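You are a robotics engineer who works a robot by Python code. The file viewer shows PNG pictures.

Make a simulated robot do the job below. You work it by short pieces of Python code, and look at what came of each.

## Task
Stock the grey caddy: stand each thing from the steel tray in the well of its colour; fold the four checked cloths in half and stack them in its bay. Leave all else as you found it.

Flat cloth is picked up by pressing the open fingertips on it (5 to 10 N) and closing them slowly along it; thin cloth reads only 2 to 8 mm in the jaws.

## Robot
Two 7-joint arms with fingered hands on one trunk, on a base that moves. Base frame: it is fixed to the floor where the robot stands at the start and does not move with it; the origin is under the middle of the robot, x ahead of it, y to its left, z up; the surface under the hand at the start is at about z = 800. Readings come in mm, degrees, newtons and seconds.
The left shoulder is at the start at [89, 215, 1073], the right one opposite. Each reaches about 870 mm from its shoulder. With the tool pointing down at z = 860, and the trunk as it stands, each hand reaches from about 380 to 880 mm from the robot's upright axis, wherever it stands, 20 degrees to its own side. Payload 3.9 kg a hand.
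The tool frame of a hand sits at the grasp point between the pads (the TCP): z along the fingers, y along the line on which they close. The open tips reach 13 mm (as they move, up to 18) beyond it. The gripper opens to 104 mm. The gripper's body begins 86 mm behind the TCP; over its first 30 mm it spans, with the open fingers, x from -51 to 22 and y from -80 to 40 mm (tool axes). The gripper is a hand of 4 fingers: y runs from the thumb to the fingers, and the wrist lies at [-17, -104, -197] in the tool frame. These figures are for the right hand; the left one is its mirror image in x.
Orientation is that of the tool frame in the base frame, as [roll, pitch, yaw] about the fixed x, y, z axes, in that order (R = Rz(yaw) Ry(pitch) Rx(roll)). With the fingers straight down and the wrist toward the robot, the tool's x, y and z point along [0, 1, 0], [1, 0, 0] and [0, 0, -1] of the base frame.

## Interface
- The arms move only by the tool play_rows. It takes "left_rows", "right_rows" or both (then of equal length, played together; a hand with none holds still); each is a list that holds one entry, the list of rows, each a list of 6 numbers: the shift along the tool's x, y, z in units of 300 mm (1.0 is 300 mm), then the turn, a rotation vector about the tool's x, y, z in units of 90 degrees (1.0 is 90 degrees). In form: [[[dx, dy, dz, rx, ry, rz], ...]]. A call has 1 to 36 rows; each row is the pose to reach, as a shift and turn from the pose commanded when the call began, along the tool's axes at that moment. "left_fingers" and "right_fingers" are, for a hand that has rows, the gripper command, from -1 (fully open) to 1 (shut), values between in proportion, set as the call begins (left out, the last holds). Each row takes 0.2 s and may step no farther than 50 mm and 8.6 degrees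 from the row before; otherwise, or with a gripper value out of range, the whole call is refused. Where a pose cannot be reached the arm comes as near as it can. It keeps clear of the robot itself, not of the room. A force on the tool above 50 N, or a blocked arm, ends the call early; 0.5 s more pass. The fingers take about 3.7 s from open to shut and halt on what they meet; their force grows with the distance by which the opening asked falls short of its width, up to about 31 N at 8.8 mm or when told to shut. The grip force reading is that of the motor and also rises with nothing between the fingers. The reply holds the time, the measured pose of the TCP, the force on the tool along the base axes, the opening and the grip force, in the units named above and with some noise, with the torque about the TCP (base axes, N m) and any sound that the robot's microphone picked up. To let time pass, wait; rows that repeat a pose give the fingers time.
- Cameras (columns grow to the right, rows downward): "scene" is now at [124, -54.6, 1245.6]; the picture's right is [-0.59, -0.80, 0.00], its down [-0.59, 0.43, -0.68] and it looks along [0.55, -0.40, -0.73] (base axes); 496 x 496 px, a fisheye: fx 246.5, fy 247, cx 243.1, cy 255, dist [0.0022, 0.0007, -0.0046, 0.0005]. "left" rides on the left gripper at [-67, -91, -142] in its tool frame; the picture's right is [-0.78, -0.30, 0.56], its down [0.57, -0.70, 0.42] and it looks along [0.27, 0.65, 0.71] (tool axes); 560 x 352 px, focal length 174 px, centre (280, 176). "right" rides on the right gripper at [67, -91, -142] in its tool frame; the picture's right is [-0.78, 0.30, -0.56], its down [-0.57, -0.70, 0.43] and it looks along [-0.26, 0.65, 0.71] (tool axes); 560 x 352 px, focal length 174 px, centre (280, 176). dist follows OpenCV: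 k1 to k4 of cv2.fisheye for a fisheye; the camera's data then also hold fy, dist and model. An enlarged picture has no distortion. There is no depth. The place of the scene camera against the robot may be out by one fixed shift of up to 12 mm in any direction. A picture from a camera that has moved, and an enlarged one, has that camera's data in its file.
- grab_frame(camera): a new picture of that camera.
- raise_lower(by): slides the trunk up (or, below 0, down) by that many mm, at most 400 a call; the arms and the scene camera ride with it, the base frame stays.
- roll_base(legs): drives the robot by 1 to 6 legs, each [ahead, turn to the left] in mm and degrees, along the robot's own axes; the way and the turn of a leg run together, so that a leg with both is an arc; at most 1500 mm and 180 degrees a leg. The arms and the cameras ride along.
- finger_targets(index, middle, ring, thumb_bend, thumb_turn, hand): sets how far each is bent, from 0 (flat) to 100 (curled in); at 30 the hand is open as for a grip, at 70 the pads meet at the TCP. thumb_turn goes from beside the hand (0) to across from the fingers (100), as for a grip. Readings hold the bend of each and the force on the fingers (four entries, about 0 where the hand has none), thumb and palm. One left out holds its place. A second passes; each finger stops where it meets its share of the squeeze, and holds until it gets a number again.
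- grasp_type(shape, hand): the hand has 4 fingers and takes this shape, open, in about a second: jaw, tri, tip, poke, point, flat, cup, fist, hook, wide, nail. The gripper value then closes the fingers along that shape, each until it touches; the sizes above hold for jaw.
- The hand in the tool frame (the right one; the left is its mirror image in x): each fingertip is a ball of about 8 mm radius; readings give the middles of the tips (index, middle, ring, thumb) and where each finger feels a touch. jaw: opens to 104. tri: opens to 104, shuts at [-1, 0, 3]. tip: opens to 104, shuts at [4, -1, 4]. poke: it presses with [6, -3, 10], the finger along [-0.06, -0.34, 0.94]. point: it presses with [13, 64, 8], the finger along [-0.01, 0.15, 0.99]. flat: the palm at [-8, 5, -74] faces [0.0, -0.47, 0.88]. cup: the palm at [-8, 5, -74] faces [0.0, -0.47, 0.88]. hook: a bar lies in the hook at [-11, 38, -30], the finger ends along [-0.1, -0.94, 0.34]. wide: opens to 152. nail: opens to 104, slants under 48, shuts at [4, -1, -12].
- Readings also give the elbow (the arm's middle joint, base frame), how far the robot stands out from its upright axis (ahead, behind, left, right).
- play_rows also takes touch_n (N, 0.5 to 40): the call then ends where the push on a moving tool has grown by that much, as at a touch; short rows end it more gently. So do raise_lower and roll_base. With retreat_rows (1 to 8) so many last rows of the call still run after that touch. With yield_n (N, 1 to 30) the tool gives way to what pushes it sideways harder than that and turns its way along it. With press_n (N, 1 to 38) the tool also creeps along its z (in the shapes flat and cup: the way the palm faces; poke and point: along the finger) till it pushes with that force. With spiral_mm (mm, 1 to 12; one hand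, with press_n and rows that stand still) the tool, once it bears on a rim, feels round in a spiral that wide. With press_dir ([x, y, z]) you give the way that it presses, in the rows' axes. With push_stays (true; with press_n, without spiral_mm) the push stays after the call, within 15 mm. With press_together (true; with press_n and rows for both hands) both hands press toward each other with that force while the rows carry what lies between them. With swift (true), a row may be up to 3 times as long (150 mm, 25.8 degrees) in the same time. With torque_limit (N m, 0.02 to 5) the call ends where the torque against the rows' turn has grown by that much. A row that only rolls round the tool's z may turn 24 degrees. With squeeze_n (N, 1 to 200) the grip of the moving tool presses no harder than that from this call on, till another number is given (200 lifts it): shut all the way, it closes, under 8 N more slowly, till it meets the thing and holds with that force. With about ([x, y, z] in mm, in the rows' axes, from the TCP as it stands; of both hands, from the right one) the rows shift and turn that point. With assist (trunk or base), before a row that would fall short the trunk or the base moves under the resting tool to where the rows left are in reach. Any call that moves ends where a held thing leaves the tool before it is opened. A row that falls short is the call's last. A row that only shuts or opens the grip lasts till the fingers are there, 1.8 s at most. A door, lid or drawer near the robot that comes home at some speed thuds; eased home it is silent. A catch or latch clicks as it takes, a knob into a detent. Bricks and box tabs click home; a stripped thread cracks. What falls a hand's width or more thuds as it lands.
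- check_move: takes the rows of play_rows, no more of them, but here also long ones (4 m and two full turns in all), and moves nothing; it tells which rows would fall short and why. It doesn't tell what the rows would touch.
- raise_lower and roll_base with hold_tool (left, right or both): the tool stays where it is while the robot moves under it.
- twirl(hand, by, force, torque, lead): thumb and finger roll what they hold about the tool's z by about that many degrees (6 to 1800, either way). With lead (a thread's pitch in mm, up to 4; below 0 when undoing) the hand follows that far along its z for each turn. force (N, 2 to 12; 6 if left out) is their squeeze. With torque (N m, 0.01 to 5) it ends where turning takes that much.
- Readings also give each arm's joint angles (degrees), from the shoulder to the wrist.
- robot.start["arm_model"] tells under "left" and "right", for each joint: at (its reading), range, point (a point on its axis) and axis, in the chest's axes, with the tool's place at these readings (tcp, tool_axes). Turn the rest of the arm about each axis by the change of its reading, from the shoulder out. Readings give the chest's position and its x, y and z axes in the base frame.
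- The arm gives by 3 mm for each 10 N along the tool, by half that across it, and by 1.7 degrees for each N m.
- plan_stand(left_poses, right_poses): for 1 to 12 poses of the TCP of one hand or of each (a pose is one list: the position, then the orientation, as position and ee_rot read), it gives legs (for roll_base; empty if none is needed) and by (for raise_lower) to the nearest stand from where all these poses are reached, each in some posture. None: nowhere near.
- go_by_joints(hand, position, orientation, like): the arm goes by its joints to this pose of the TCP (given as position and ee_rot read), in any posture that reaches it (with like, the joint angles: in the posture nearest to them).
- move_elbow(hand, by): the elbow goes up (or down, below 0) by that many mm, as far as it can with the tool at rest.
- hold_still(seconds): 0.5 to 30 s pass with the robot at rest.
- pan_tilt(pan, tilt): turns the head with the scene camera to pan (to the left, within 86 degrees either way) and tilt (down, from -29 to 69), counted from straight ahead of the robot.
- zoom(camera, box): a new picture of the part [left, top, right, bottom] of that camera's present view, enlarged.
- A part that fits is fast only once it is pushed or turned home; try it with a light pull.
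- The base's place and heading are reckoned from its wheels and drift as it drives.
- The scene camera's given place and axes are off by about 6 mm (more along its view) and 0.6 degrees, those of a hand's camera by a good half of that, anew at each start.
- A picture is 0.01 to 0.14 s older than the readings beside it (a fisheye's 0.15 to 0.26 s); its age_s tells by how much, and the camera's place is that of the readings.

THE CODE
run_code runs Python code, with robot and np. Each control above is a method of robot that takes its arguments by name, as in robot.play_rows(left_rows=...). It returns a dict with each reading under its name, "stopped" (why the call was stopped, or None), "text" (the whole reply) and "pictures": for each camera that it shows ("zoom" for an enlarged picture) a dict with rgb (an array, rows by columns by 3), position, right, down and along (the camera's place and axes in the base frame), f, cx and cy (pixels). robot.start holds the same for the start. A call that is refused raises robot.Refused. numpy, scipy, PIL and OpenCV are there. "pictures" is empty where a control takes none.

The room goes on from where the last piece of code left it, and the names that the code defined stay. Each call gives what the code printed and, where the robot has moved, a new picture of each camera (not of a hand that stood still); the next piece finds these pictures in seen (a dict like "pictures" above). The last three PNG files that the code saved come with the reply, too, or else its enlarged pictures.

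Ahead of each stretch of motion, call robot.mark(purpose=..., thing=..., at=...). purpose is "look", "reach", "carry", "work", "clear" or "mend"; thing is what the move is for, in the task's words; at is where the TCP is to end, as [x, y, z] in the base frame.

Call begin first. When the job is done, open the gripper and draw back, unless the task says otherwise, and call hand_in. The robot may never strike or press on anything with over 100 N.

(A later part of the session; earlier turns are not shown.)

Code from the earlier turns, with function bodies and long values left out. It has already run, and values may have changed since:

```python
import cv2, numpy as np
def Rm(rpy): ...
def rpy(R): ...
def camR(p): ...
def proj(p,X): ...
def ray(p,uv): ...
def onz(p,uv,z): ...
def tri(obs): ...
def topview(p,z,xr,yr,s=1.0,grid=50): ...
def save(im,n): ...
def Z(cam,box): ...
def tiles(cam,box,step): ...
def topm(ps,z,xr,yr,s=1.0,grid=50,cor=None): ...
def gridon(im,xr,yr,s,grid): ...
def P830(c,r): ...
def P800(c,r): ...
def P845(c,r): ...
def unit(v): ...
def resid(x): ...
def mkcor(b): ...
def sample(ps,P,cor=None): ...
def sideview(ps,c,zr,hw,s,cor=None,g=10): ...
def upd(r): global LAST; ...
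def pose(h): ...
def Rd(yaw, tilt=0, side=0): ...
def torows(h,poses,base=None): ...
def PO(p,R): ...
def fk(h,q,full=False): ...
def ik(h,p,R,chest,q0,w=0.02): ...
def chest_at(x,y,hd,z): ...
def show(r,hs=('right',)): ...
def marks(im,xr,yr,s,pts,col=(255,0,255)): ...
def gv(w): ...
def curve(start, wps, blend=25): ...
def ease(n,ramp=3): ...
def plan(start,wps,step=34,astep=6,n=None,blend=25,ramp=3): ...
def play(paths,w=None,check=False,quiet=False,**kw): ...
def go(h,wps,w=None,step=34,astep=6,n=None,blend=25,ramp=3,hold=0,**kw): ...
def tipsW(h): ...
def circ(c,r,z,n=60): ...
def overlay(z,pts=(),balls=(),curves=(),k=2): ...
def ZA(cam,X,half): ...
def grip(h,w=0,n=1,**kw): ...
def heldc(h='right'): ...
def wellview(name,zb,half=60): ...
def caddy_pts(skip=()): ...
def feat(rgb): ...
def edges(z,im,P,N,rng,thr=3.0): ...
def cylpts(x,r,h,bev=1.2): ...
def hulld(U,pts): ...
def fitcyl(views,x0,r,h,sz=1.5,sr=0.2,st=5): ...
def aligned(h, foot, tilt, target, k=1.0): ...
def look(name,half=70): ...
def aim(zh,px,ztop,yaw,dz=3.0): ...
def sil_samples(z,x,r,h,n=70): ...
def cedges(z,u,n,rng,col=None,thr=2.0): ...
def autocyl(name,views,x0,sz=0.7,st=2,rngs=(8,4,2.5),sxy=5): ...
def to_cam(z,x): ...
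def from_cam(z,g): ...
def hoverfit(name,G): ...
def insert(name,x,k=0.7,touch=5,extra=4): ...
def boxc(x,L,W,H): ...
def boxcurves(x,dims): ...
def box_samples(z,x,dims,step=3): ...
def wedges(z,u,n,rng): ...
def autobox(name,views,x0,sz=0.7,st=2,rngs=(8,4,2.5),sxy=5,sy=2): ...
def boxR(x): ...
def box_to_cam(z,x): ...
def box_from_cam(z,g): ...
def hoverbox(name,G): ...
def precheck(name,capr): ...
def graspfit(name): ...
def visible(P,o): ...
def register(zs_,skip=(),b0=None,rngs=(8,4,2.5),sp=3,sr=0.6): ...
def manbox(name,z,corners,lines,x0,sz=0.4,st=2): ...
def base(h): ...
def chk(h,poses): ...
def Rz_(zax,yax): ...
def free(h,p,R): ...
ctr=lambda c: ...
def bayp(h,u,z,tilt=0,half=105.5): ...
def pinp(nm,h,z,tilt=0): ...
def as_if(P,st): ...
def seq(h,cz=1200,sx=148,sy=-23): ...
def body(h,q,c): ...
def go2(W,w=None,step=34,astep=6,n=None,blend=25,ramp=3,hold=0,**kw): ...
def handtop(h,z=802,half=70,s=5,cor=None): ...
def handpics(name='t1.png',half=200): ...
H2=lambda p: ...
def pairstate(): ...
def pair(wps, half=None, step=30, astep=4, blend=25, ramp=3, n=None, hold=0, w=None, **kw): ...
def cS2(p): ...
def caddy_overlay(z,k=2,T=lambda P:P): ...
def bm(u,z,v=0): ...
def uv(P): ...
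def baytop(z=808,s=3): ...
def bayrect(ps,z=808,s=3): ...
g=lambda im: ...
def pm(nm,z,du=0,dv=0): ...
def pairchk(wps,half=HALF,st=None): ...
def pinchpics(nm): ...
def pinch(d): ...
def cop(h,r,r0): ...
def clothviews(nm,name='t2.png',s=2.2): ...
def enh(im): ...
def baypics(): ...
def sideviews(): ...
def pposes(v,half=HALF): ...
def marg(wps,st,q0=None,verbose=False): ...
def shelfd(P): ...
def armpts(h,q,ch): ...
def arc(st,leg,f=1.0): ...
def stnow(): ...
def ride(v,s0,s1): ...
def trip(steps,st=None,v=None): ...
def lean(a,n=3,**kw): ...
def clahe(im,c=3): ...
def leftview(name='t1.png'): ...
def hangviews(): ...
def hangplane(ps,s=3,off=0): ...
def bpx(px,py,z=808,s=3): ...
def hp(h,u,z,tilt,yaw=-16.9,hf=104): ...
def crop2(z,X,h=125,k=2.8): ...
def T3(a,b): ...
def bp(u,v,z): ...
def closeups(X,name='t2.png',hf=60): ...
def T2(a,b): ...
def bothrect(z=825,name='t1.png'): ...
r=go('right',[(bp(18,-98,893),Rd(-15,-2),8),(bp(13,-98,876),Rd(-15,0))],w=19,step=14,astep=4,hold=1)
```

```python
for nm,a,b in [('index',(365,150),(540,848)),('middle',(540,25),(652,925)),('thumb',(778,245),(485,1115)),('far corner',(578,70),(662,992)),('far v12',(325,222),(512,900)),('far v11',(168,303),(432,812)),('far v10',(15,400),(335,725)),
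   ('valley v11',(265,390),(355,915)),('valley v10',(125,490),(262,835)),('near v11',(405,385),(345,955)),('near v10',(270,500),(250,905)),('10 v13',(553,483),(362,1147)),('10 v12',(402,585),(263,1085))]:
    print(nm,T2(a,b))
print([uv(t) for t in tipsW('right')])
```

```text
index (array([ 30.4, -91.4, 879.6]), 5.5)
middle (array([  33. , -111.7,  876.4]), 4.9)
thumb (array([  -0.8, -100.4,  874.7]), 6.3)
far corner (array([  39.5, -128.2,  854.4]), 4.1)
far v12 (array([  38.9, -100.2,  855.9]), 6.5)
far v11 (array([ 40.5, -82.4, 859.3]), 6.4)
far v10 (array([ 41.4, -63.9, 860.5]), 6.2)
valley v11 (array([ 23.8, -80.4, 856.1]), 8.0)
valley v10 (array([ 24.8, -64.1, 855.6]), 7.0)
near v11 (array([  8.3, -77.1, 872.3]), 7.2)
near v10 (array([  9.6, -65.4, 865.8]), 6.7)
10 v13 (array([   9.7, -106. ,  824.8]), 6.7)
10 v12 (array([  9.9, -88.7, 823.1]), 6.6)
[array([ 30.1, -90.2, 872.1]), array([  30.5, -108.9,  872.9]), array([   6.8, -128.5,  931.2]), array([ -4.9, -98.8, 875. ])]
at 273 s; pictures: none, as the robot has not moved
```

```python
r=go('right',[(bp(5,-97,872),Rd(-15,0),4),(bp(4,-97,858),Rd(-15,0))],step=9,astep=4,hold=1)
zl,zr=closeups(bp(12,-97,856),hf=60)
```

```text
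t 274.4 stopped: None
right pos [662.1, -517.1, 857.6] rot [-179.8, 0.2, 75.1] F [-0.1, -0.7, -0.3] T [0.09, -0.04, 0.05] w 19.6 gf 0.0
   tips [[7.5, 17.6, 4.4], [-11.2, 17.3, 3.7], [-30.1, -7.3, -54.5], [0.1, -17.7, 1.7]] ff [0.1, 0.0, 0.1, 0.1, 0.0, 0.0] q [47.8, 45.2, -85.9, 76.1, 25.0, -28.0, 66.9] elbow [257.0, -525.0, 1233.0]
at 274 s; pictures: scene, right, t2.png
```

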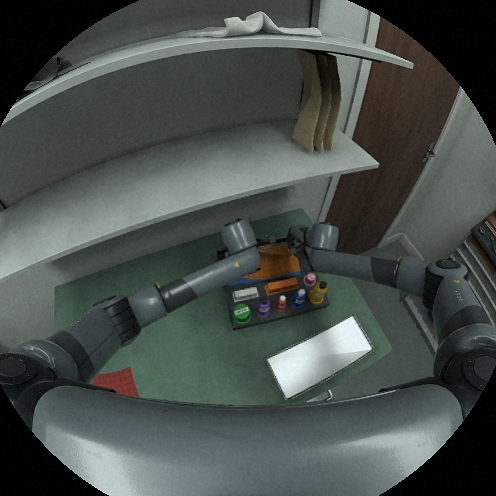

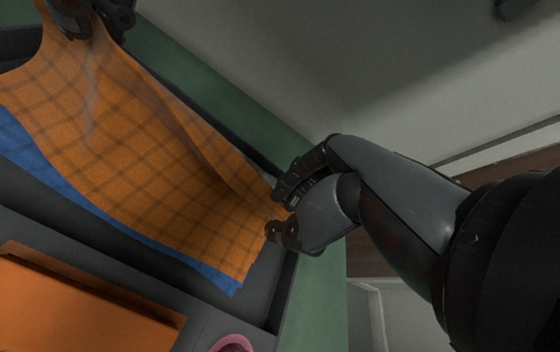

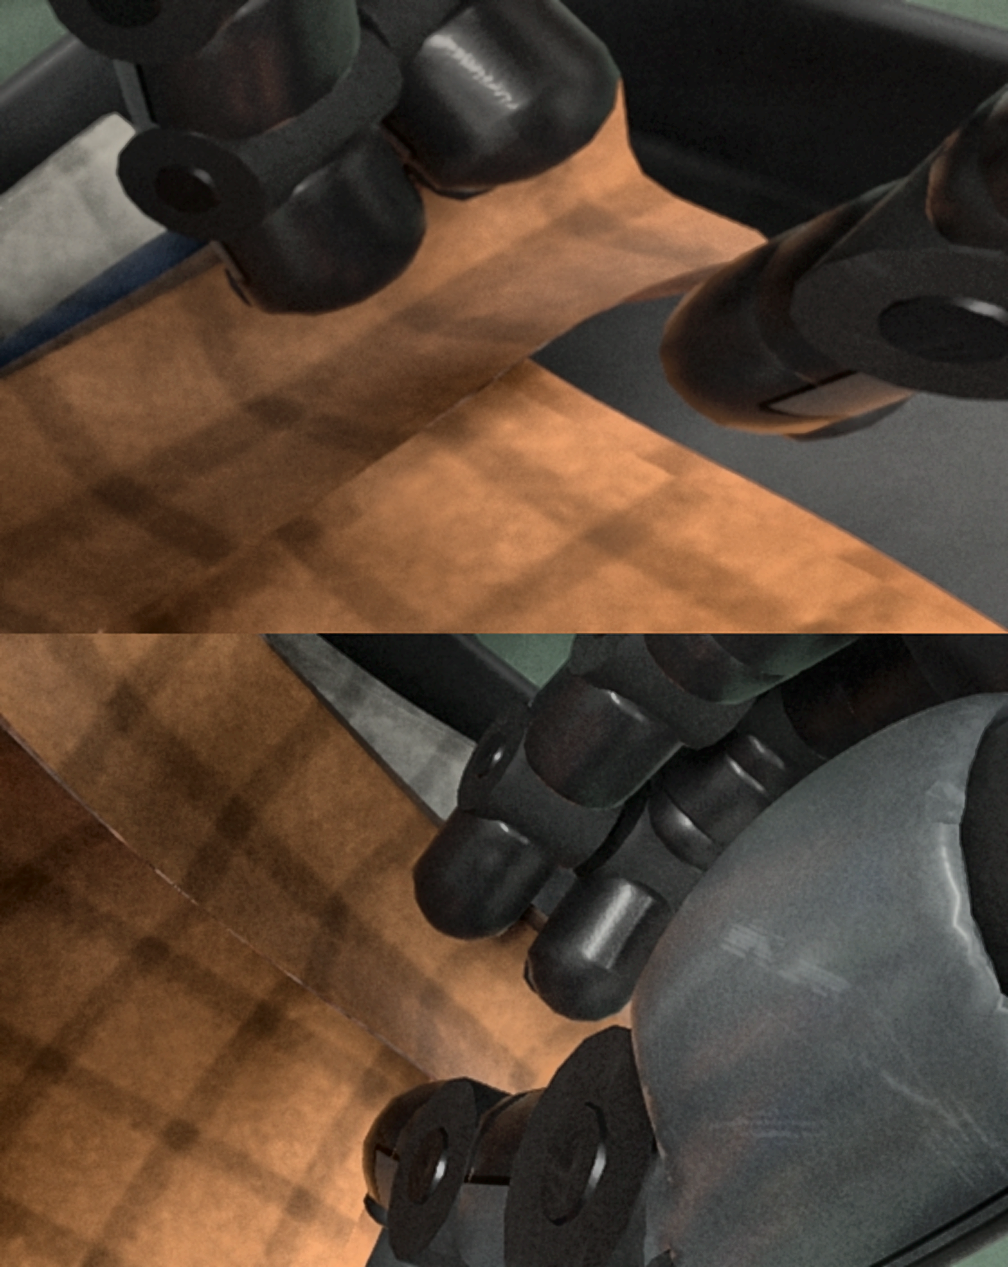

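```python
for nm,a,b in [('index',(335,235),(470,880)),('middle',(520,105),(582,962)),('thumb',(742,355),(420,1150)),('far v11',(180,280),(425,815)),('far v10',(18,372),(340,722)),
   ('valley v11',(272,412),(333,918)),('valley v10',(122,495),(235,820)),('valley v12',(420,315),(430,1000)),('near v11',(365,465),(300,980)),('near v10',(225,565),(190,897)),('near v12',(520,360),(395,1050)),('11 v13',(612,540),(298,1203))]:
    print(nm,T2(a,b))
print([uv(t) for t in tipsW('right')])
b=ZA('scene',bp(12,-110,850),41)
save(clahe(crop2(b,bp(12,-110,850),110,3.4),2),'t1.png')
save(clahe(np.vstack([Z('left',[240,0,560,250])['rgb'],Z('right',[0,40,320,290])['rgb']]),2),'t2.png')
```

```text
index (array([ 26.7, -94.1, 853.5]), 6.2)
middle (array([  27.5, -114.8,  852.5]), 6.2)
thumb (array([  -5.5, -105.6,  845.4]), 6.2)
far v11 (array([ 36.5, -86.6, 846.7]), 6.4)
far v10 (array([ 39.7, -68.9, 846.6]), 5.7)
valley v11 (array([ 20. , -84.1, 837.4]), 6.5)
valley v10 (array([ 18.8, -64. , 844.5]), 6.3)
valley v12 (array([  22. , -104.6,  831.8]), 6.7)
near v11 (array([  8.3, -83.3, 838.7]), 6.2)
near v10 (array([  5.6, -63.9, 844.3]), 5.9)
near v12 (array([  7.9, -99.7, 839.5]), 6.8)
11 v13 (array([  -4.6, -106.7,  809. ]), 6.2)
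[array([ 20.9, -88.6, 853.1]), array([  21.2, -107.3,  853.9]), array([  -2.5, -126.9,  912.2]), array([-14.1, -97.3, 856. ])]
at 275 s; pictures: t1.png, t2.png
```

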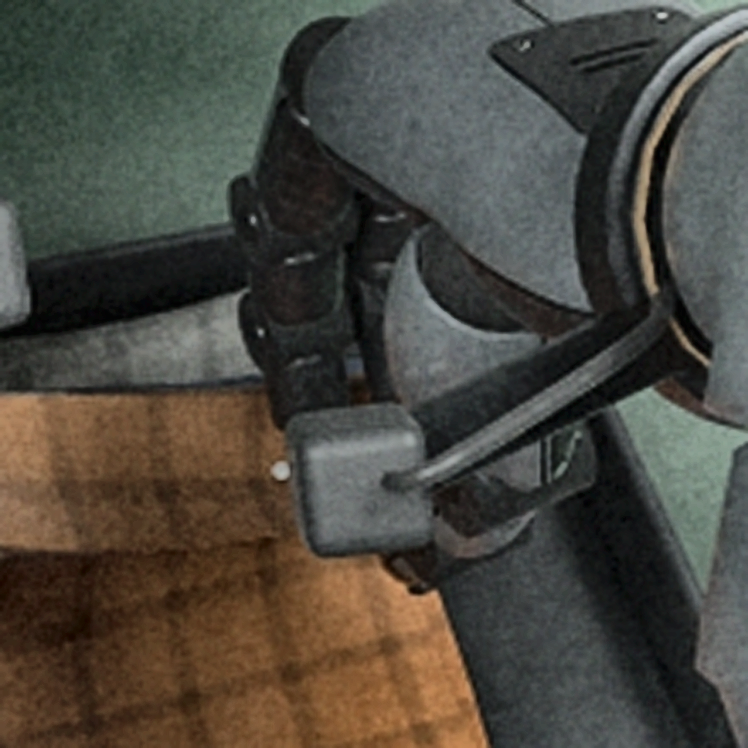

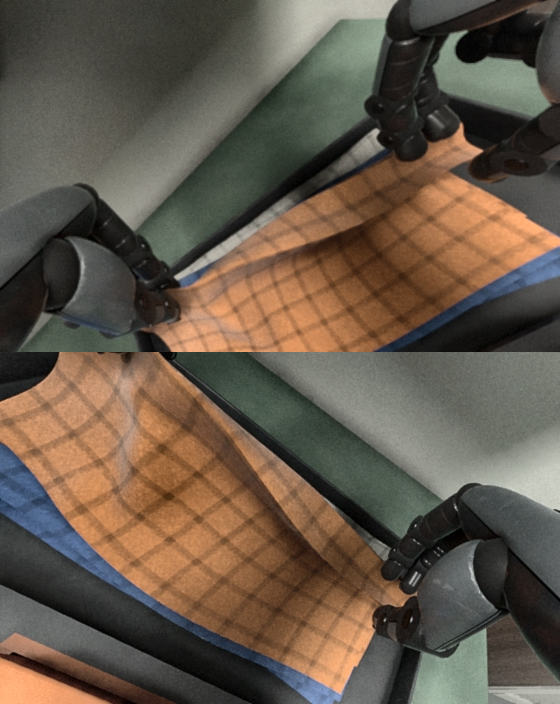

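```python
W={'left':[(bp(26,84,938),Rd(-17,2))],'right':[(bp(8,-92,895),Rd(-16,0))]}
r=go2(W,w={'right':30},step=14,astep=3)
bothrect(845)
save(clahe(cv2.resize(np.vstack([Z('left',[240,0,560,250])['rgb'],Z('right',[0,40,320,290])['rgb']]),None,fx=1.6,fy=1.6,interpolation=cv2.INTER_CUBIC),2),'t2.png')
save(g(baytop()),'t3.png')
```

```text
t 276.2 stopped: None
left pos [736.3, -350.2, 938.7] rot [177.7, 0.2, 73.2] F [0.0, 0.6, -0.4] T [-0.1, -0.02, -0.05] w 0.0 gf 31.3
   tips [[-7.5, 5.5, 5.6], [11.7, 3.2, 4.5], [29.9, -5.2, -63.2], [-0.2, -11.8, 3.7]] ff [0.1, 0.0, 0.0, 0.0, 0.0, 0.0] q [35.7, 16.0, -57.5, 79.4, 0.0, -74.5, 78.4] elbow [557.1, 37.9, 1144.0]
right pos [667.3, -513.7, 895.2] rot [-179.8, 0.2, 74.1] F [0.1, -0.9, -0.3] T [0.12, 0.0, 0.07] w 30.8 gf 0.2
   tips [[9.1, 23.5, 4.3], [-10.8, 22.9, 3.9], [-30.1, -7.3, -54.5], [-0.3, -24.5, 1.2]] ff [0.0, 0.0, 0.0, 0.0, 0.1, 0.1] q [51.5, 49.3, -86.5, 83.5, 27.8, -32.5, 68.0] elbow [255.9, -538.0, 1256.0]
at 276 s; pictures: scene, right, left, t1.png, t2.png, t3.png
```

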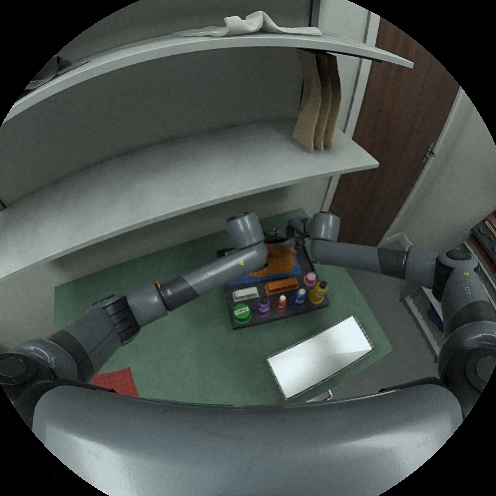

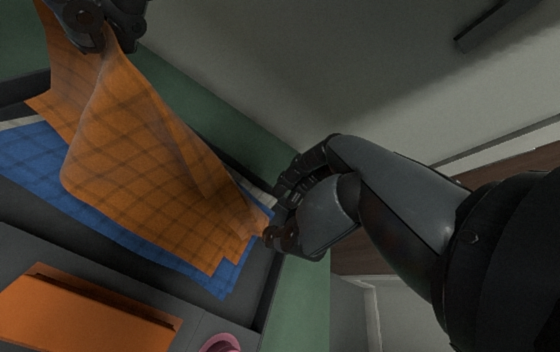

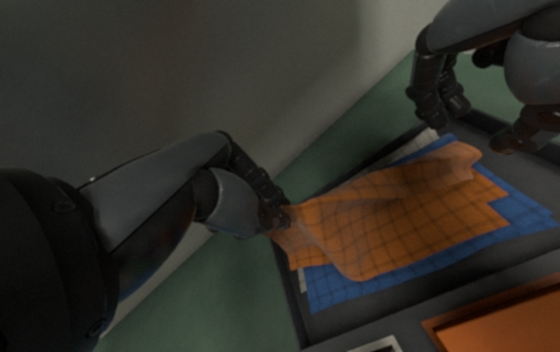

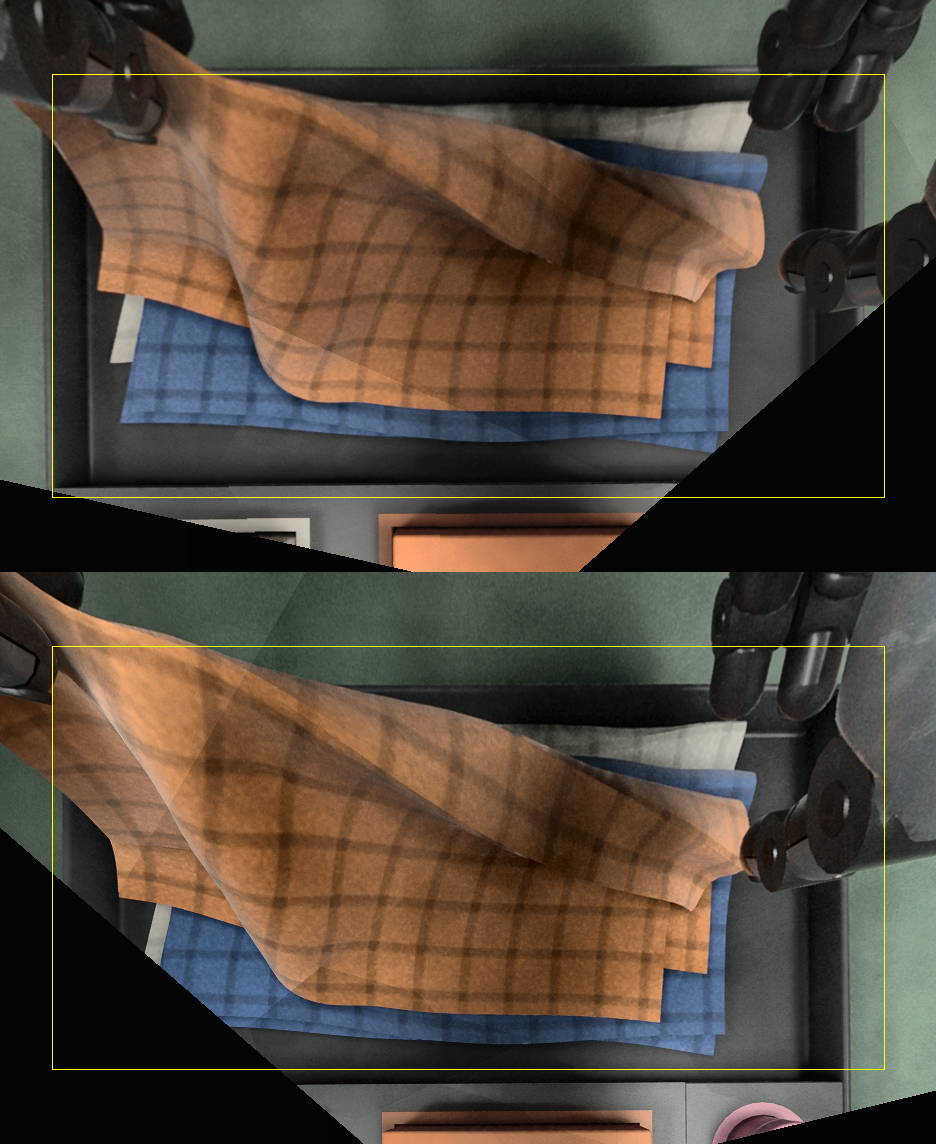

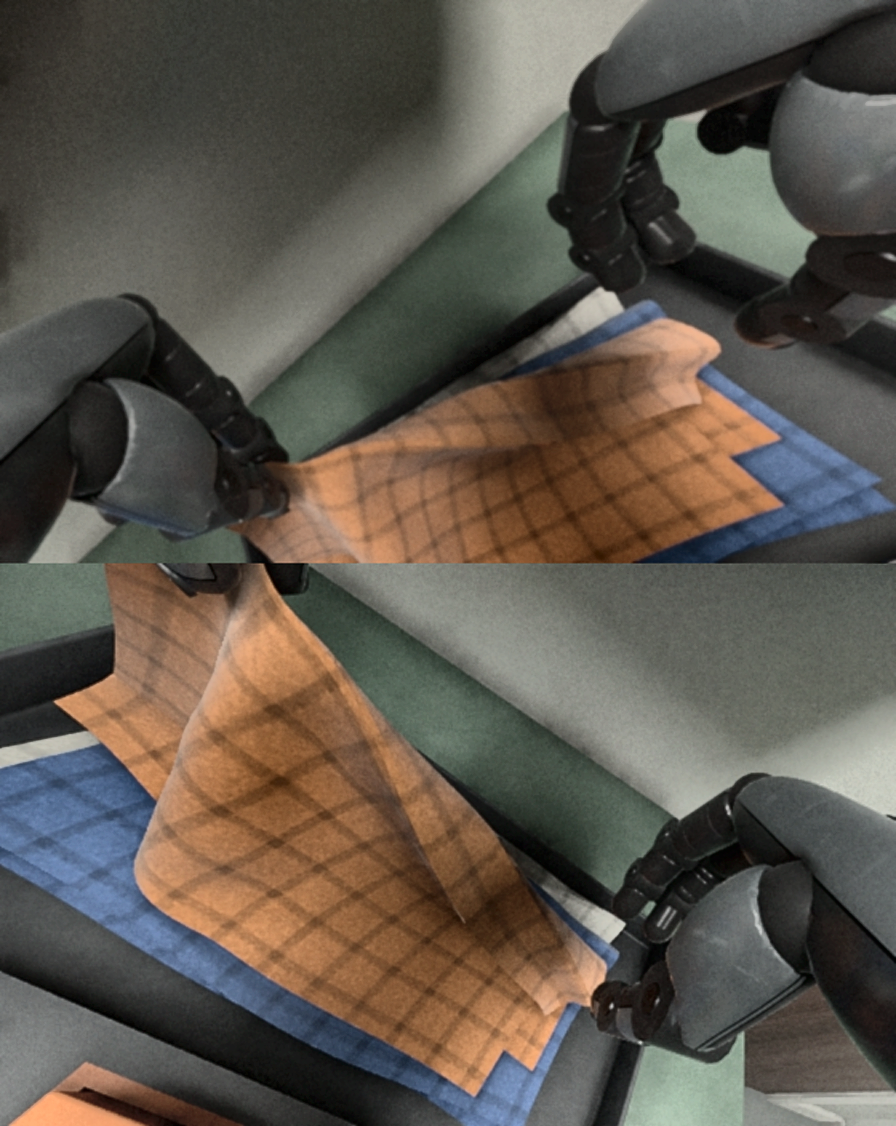

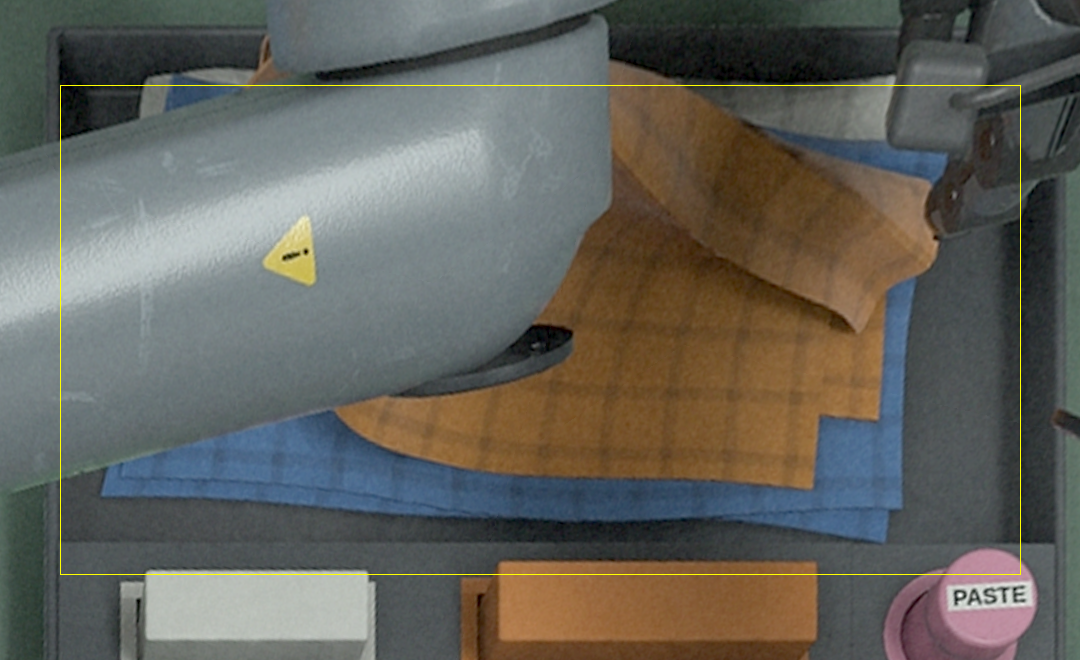

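```python
zl,zr=closeups(bp(15,-85,835),hf=55)
b=ZA('scene',bp(12,-90,835),41)
save(clahe(crop2(b,bp(12,-90,835),110,3.4),2),'t1.png')
```

```text
at 276 s; pictures: t2.png, t1.png
```

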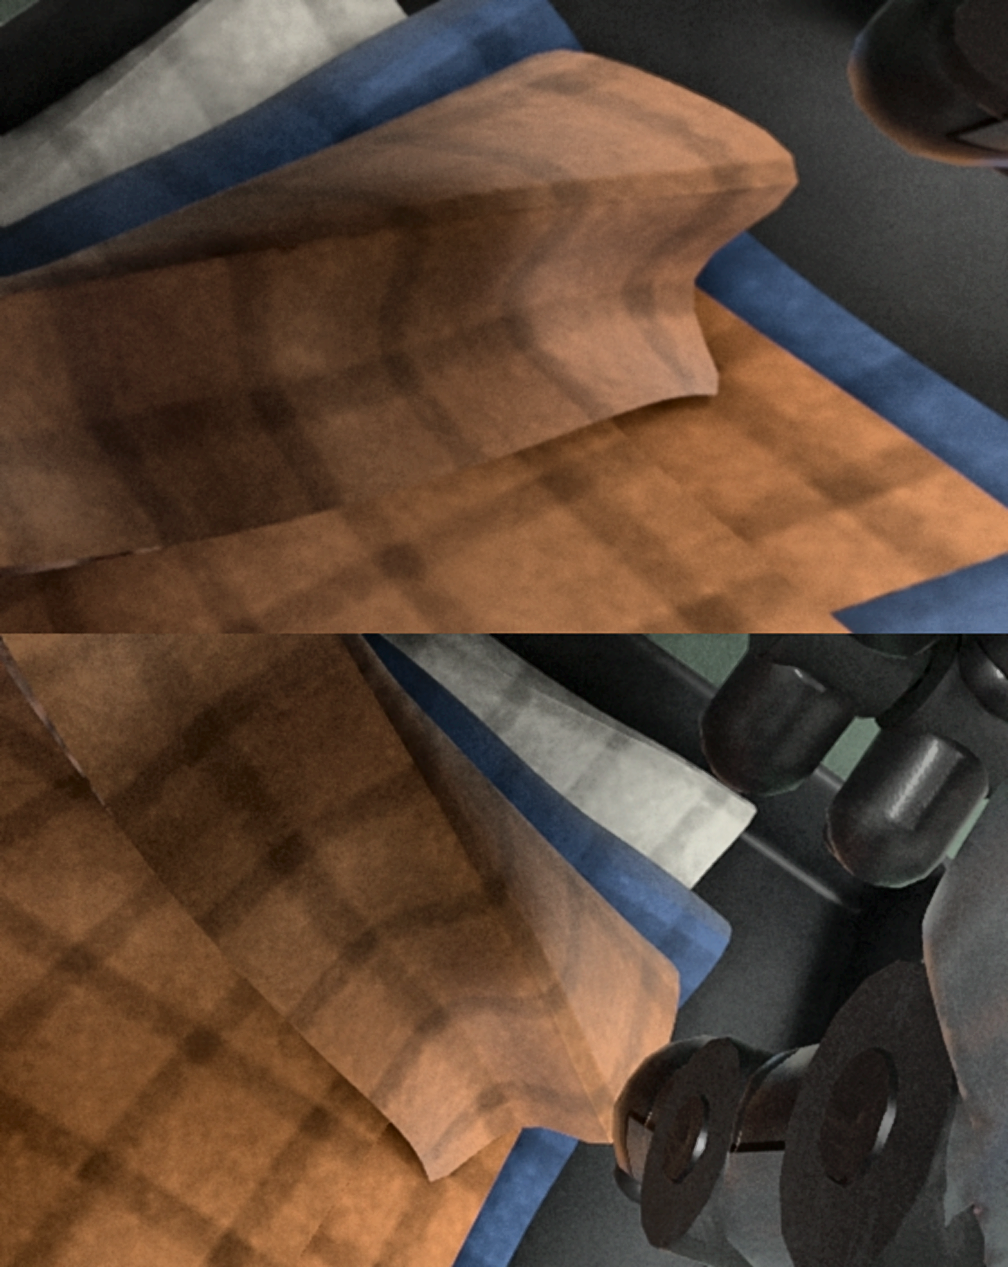

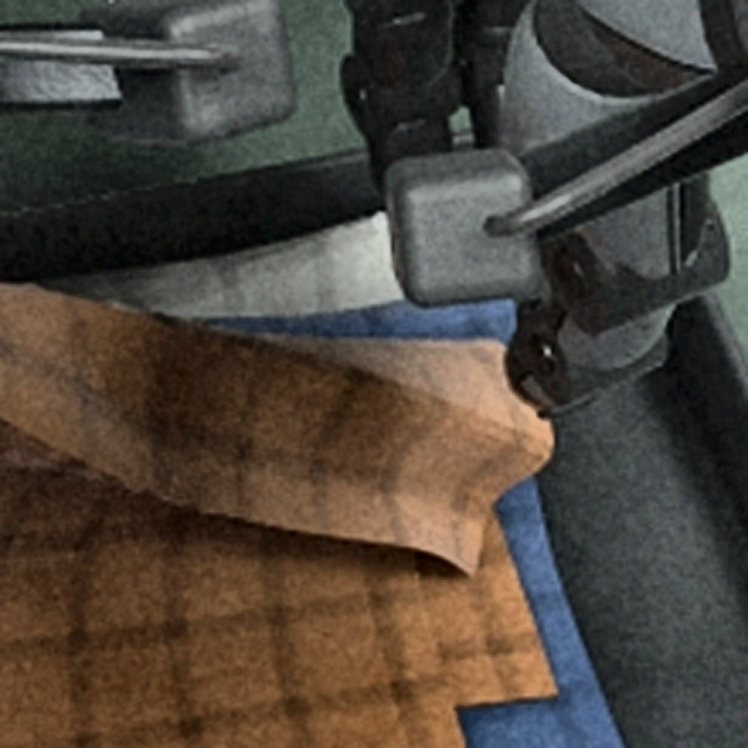

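```python
for nm,a,b in [('thumb',(925,85),(668,1115)),('near corner',(718,392),(435,1178)),('far crest corner',(796,172),(610,1142)),('back corner',(575,52),(678,982)),
   ('valley v13',(640,295),(488,1100)),('valley v12',(518,325),(432,1022)),('valley v11',(400,368),(362,945)),('valley v10',(272,412),(285,858)),
   ('crest v13',(712,178),(590,1100)),('crest v12',(582,193),(548,1000)),('crest v11',(422,222),(497,892)),('crest v10',(240,255),(440,782)),
   ('near v12',(595,420),(372,1105)),('near v11',(460,462),(297,1030)),('near v10',(325,508),(215,945)),('top 11 v13',(560,480),(318,1122)),('top 11 v12',(402,562),(202,1048))]:
    print(nm,T2(a,b))
print([uv(t) for t in tipsW('right')])
```

```text
thumb (array([  -4. , -103.5,  873.6]), 6.2)
near corner (array([  -1.6, -100.9,  807.3]), 6.0)
far crest corner (array([  11.4, -119.1,  822.4]), 6.8)
back corner (array([  44.6, -124.2,  811.5]), 6.3)
valley v13 (array([   9.6, -100.7,  816.3]), 6.7)
valley v12 (array([  9.8, -84.4, 828.4]), 6.5)
valley v11 (array([  8.7, -68.1, 839.4]), 6.2)
valley v10 (array([  8.8, -52.3, 848.1]), 5.9)
crest v13 (array([  15.7, -113.9,  821.8]), 7.0)
crest v12 (array([ 14.8, -94.1, 842.8]), 6.4)
crest v11 (array([ 19.3, -78.4, 850.2]), 5.6)
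crest v10 (array([ 29.9, -64.8, 846. ]), 5.0)
near v12 (array([ -2.3, -83.5, 822.6]), 6.3)
near v11 (array([ -1. , -68.1, 828.4]), 6.3)
near v10 (array([  0.2, -52.1, 834.8]), 6.0)
top 11 v13 (array([ -2.8, -81.2, 808.1]), 6.5)
top 11 v12 (array([ -2.5, -61.3, 808.3]), 6.3)
[array([ 30.9, -82.5, 890.8]), array([  30.6, -102.4,  891.3]), array([   1. , -122. ,  949.8]), array([-16.9, -92.7, 894.1])]
at 276 s; pictures: none, as the robot has not moved
```

```python
robot.mark(purpose='mend',thing='orange checked cloth',at=list(map(float,bp(20,-86,842))))
r=go('right',[(bp(20,-86,872),Rd(-25,0),8),(bp(21,-86,843),Rd(-27,0))],w=38,step=12,astep=4,hold=1)
zl,zr=closeups(bp(18,-86,840),'t1.png',hf=60)
```

```text
t 278.3 stopped: None
right pos [681.7, -511.3, 842.5] rot [-179.9, 0.1, 63.3] F [0.1, -0.9, -0.3] T [0.1, 0.0, 0.07] w 38.0 gf 0.0
   tips [[7.9, 26.9, 4.2], [-11.4, 27.0, 3.9], [-30.1, -7.3, -54.5], [0.1, -28.1, 2.4]] ff [0.0, 0.0, 0.1, 0.1, 0.0, 0.0] q [46.4, 37.8, -83.0, 69.3, 20.3, -35.7, 77.6] elbow [277.2, -501.1, 1208.9]
at 278 s; pictures: scene, right, t1.png
```

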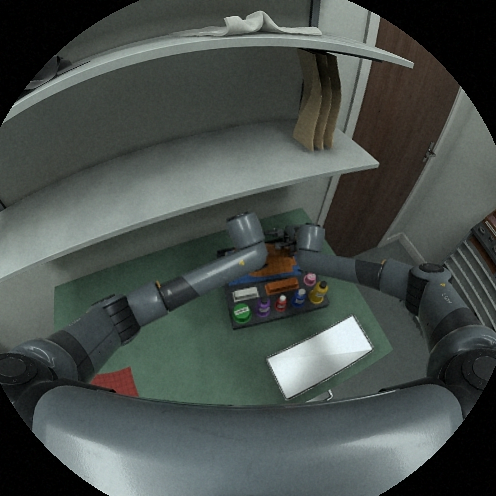

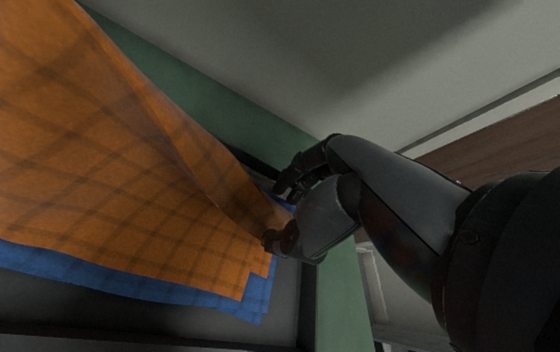

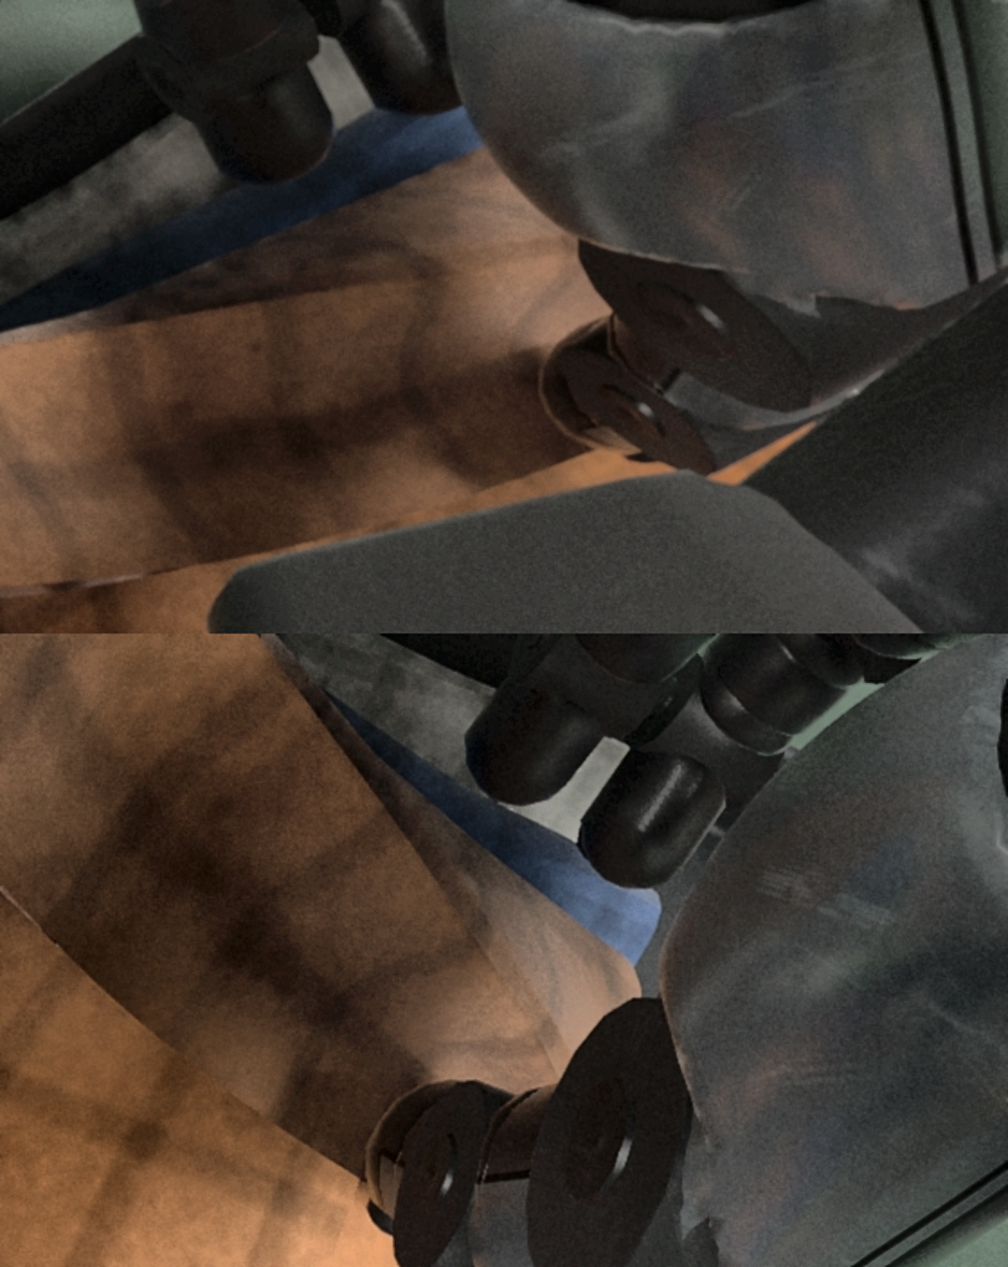

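```python
for nm,a,b in [('index',(270,125),(525,745)),('middle',(412,55),(640,828)),('thumb',(598,390),(428,1145)),('crest v11',(440,265),(478,940)),('crest v10',(272,300),(405,832)),('crest v12',(590,245),(548,1048))]:
    print(nm,T2(a,b))
print([uv(t) for t in tipsW('right')])
```

```text
index (array([ 105.8, -126.3,  758.4]), 0.0)
middle (array([  94.5, -148.5,  769.3]), 2.7)
thumb (array([  26.1, -123.1,  755.4]), 4.8)
crest v11 (array([  63.8, -126.1,  753.1]), 1.4)
crest v10 (array([ 63.6, -93.9, 778.8]), 1.6)
crest v12 (array([  47.3, -139.8,  761.9]), 3.8)
[array([ 48.5, -82.3, 838.2]), array([  45.3, -101.3,  838.6]), array([   8.4, -113.8,  897.1]), array([ -7. , -80.6, 840.1])]
at 278 s; pictures: none, as the robot has not moved
```

```python
p,R=base('right'); q=p+[0,0,-2]
r=play({'right':[(q,R)]*2},w=0,quiet=True)
r=grip('right',0,n=1)
zl,zr=closeups(bp(18,-86,840),'t1.png',hf=70)
b=ZA('scene',bp(12,-80,835),41)
save(clahe(crop2(b,bp(12,-80,835),130,3),2),'t2.png')
```

```text
t 279.9 stopped: None
right pos [681.9, -511.7, 841.3] rot [-179.9, 0.1, 63.3] F [-0.1, -0.6, -0.2] T [0.09, -0.05, 0.06] w 0.0 gf 0.1
   tips [[6.9, 6.1, 5.0], [-11.1, 2.8, 5.5], [-30.1, -7.3, -54.5], [0.2, -14.3, 4.2]] ff [0.0, 0.0, 0.0, 0.0, 0.0, 0.0] q [46.3, 37.5, -83.0, 68.9, 20.2, -35.5, 77.6] elbow [276.9, -500.1, 1208.9]
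at 281 s; pictures: scene, right, t1.png, t2.png
```

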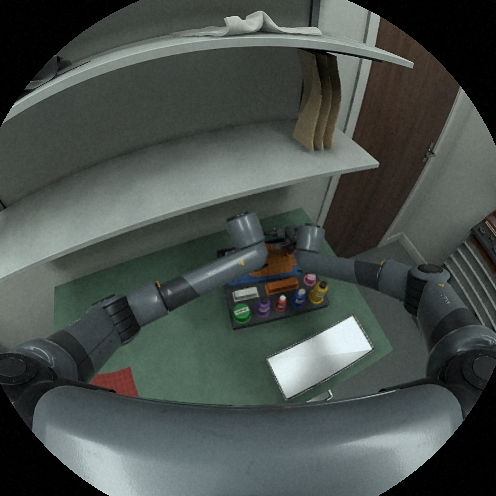

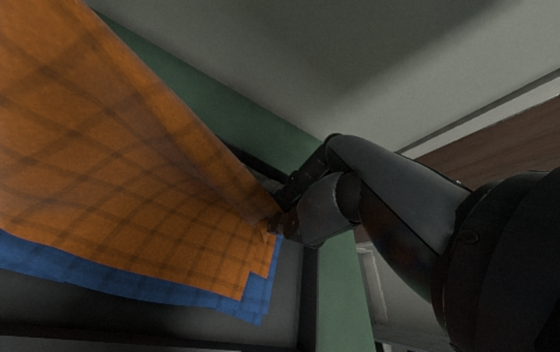

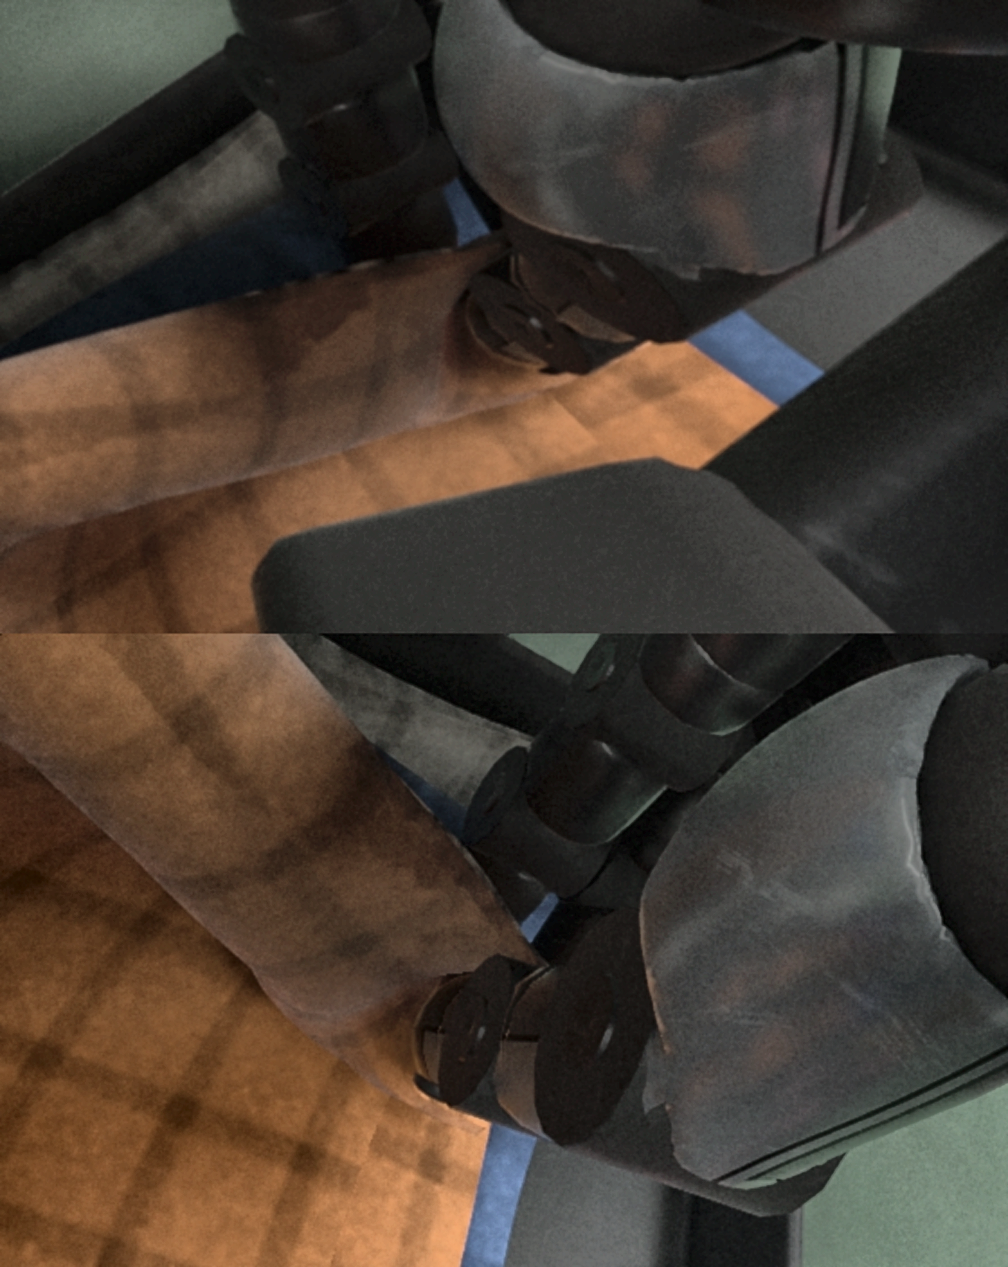

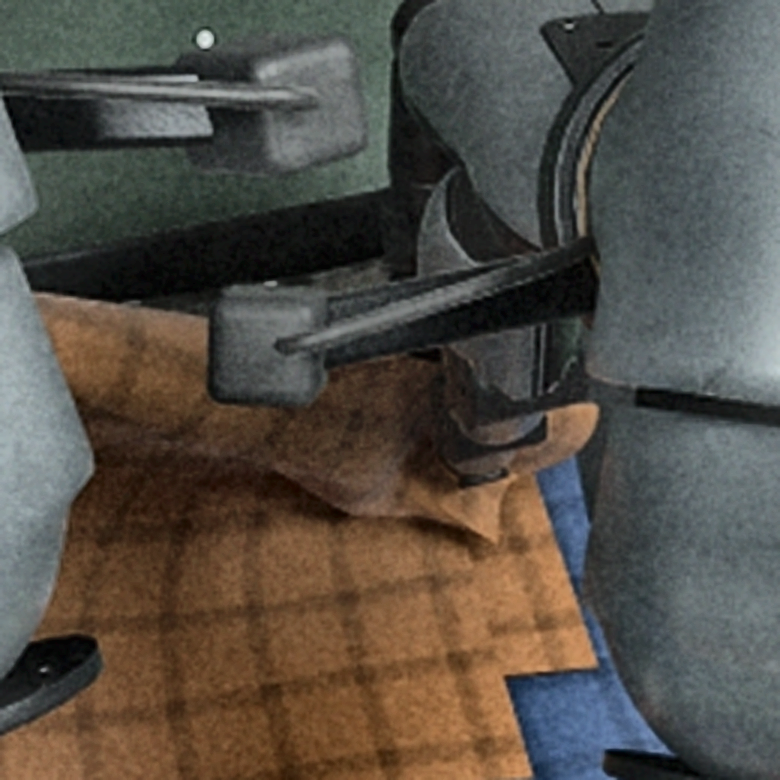

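```python
robot.mark(purpose='mend',thing='orange checked cloth',at=list(map(float,bp(-55,0,968))))
W={'left':[(bp(18,94,942),Rd(-17,2))],'right':[(bp(18,-92,865),Rd(-23,0),8),(bp(12,-102,900),Rd(-18,0))]}
r=go2(W,step=14,astep=3)
def handviews(name='t2.png'):
    save(clahe(cv2.resize(np.vstack([Z('left',[240,0,560,300])['rgb'],Z('right',[0,0,320,300])['rgb']]),None,fx=1.7,fy=1.7,interpolation=cv2.INTER_CUBIC),2),name)
handviews(); save(g(baytop()),'t3.png')
```

```text
t 282.7 stopped: None
left pos [731.5, -339.2, 942.4] rot [177.8, 0.2, 73.0] F [-0.7, -2.7, -0.2] T [-0.01, 0.03, -0.02] w 0.0 gf 30.9
   tips [[-7.5, 5.5, 5.6], [11.7, 3.2, 4.5], [29.9, -5.2, -63.2], [0.0, -10.0, 4.1]] ff [0.1, 0.0, 0.0, 0.0, 0.0, 0.1] q [34.6, 18.3, -58.1, 83.2, 0.4, -75.7, 78.8] elbow [559.1, 51.1, 1143.8]
right pos [668.7, -523.2, 900.6] rot [180.0, 0.1, 72.1] F [1.0, 2.0, -0.2] T [0.04, 0.0, 0.02] w 0.0 gf 30.4
   tips [[6.6, 3.3, 4.0], [-10.9, 1.1, 3.8], [-29.8, -4.4, -64.9], [-0.6, -12.1, 3.9]] ff [0.0, 0.0, 0.1, 0.0, 0.0, 0.0] q [51.5, 49.5, -85.7, 83.1, 28.3, -33.4, 68.6] elbow [255.0, -539.1, 1258.1]
at 284 s; pictures: scene, right, left, t2.png, t3.png
```

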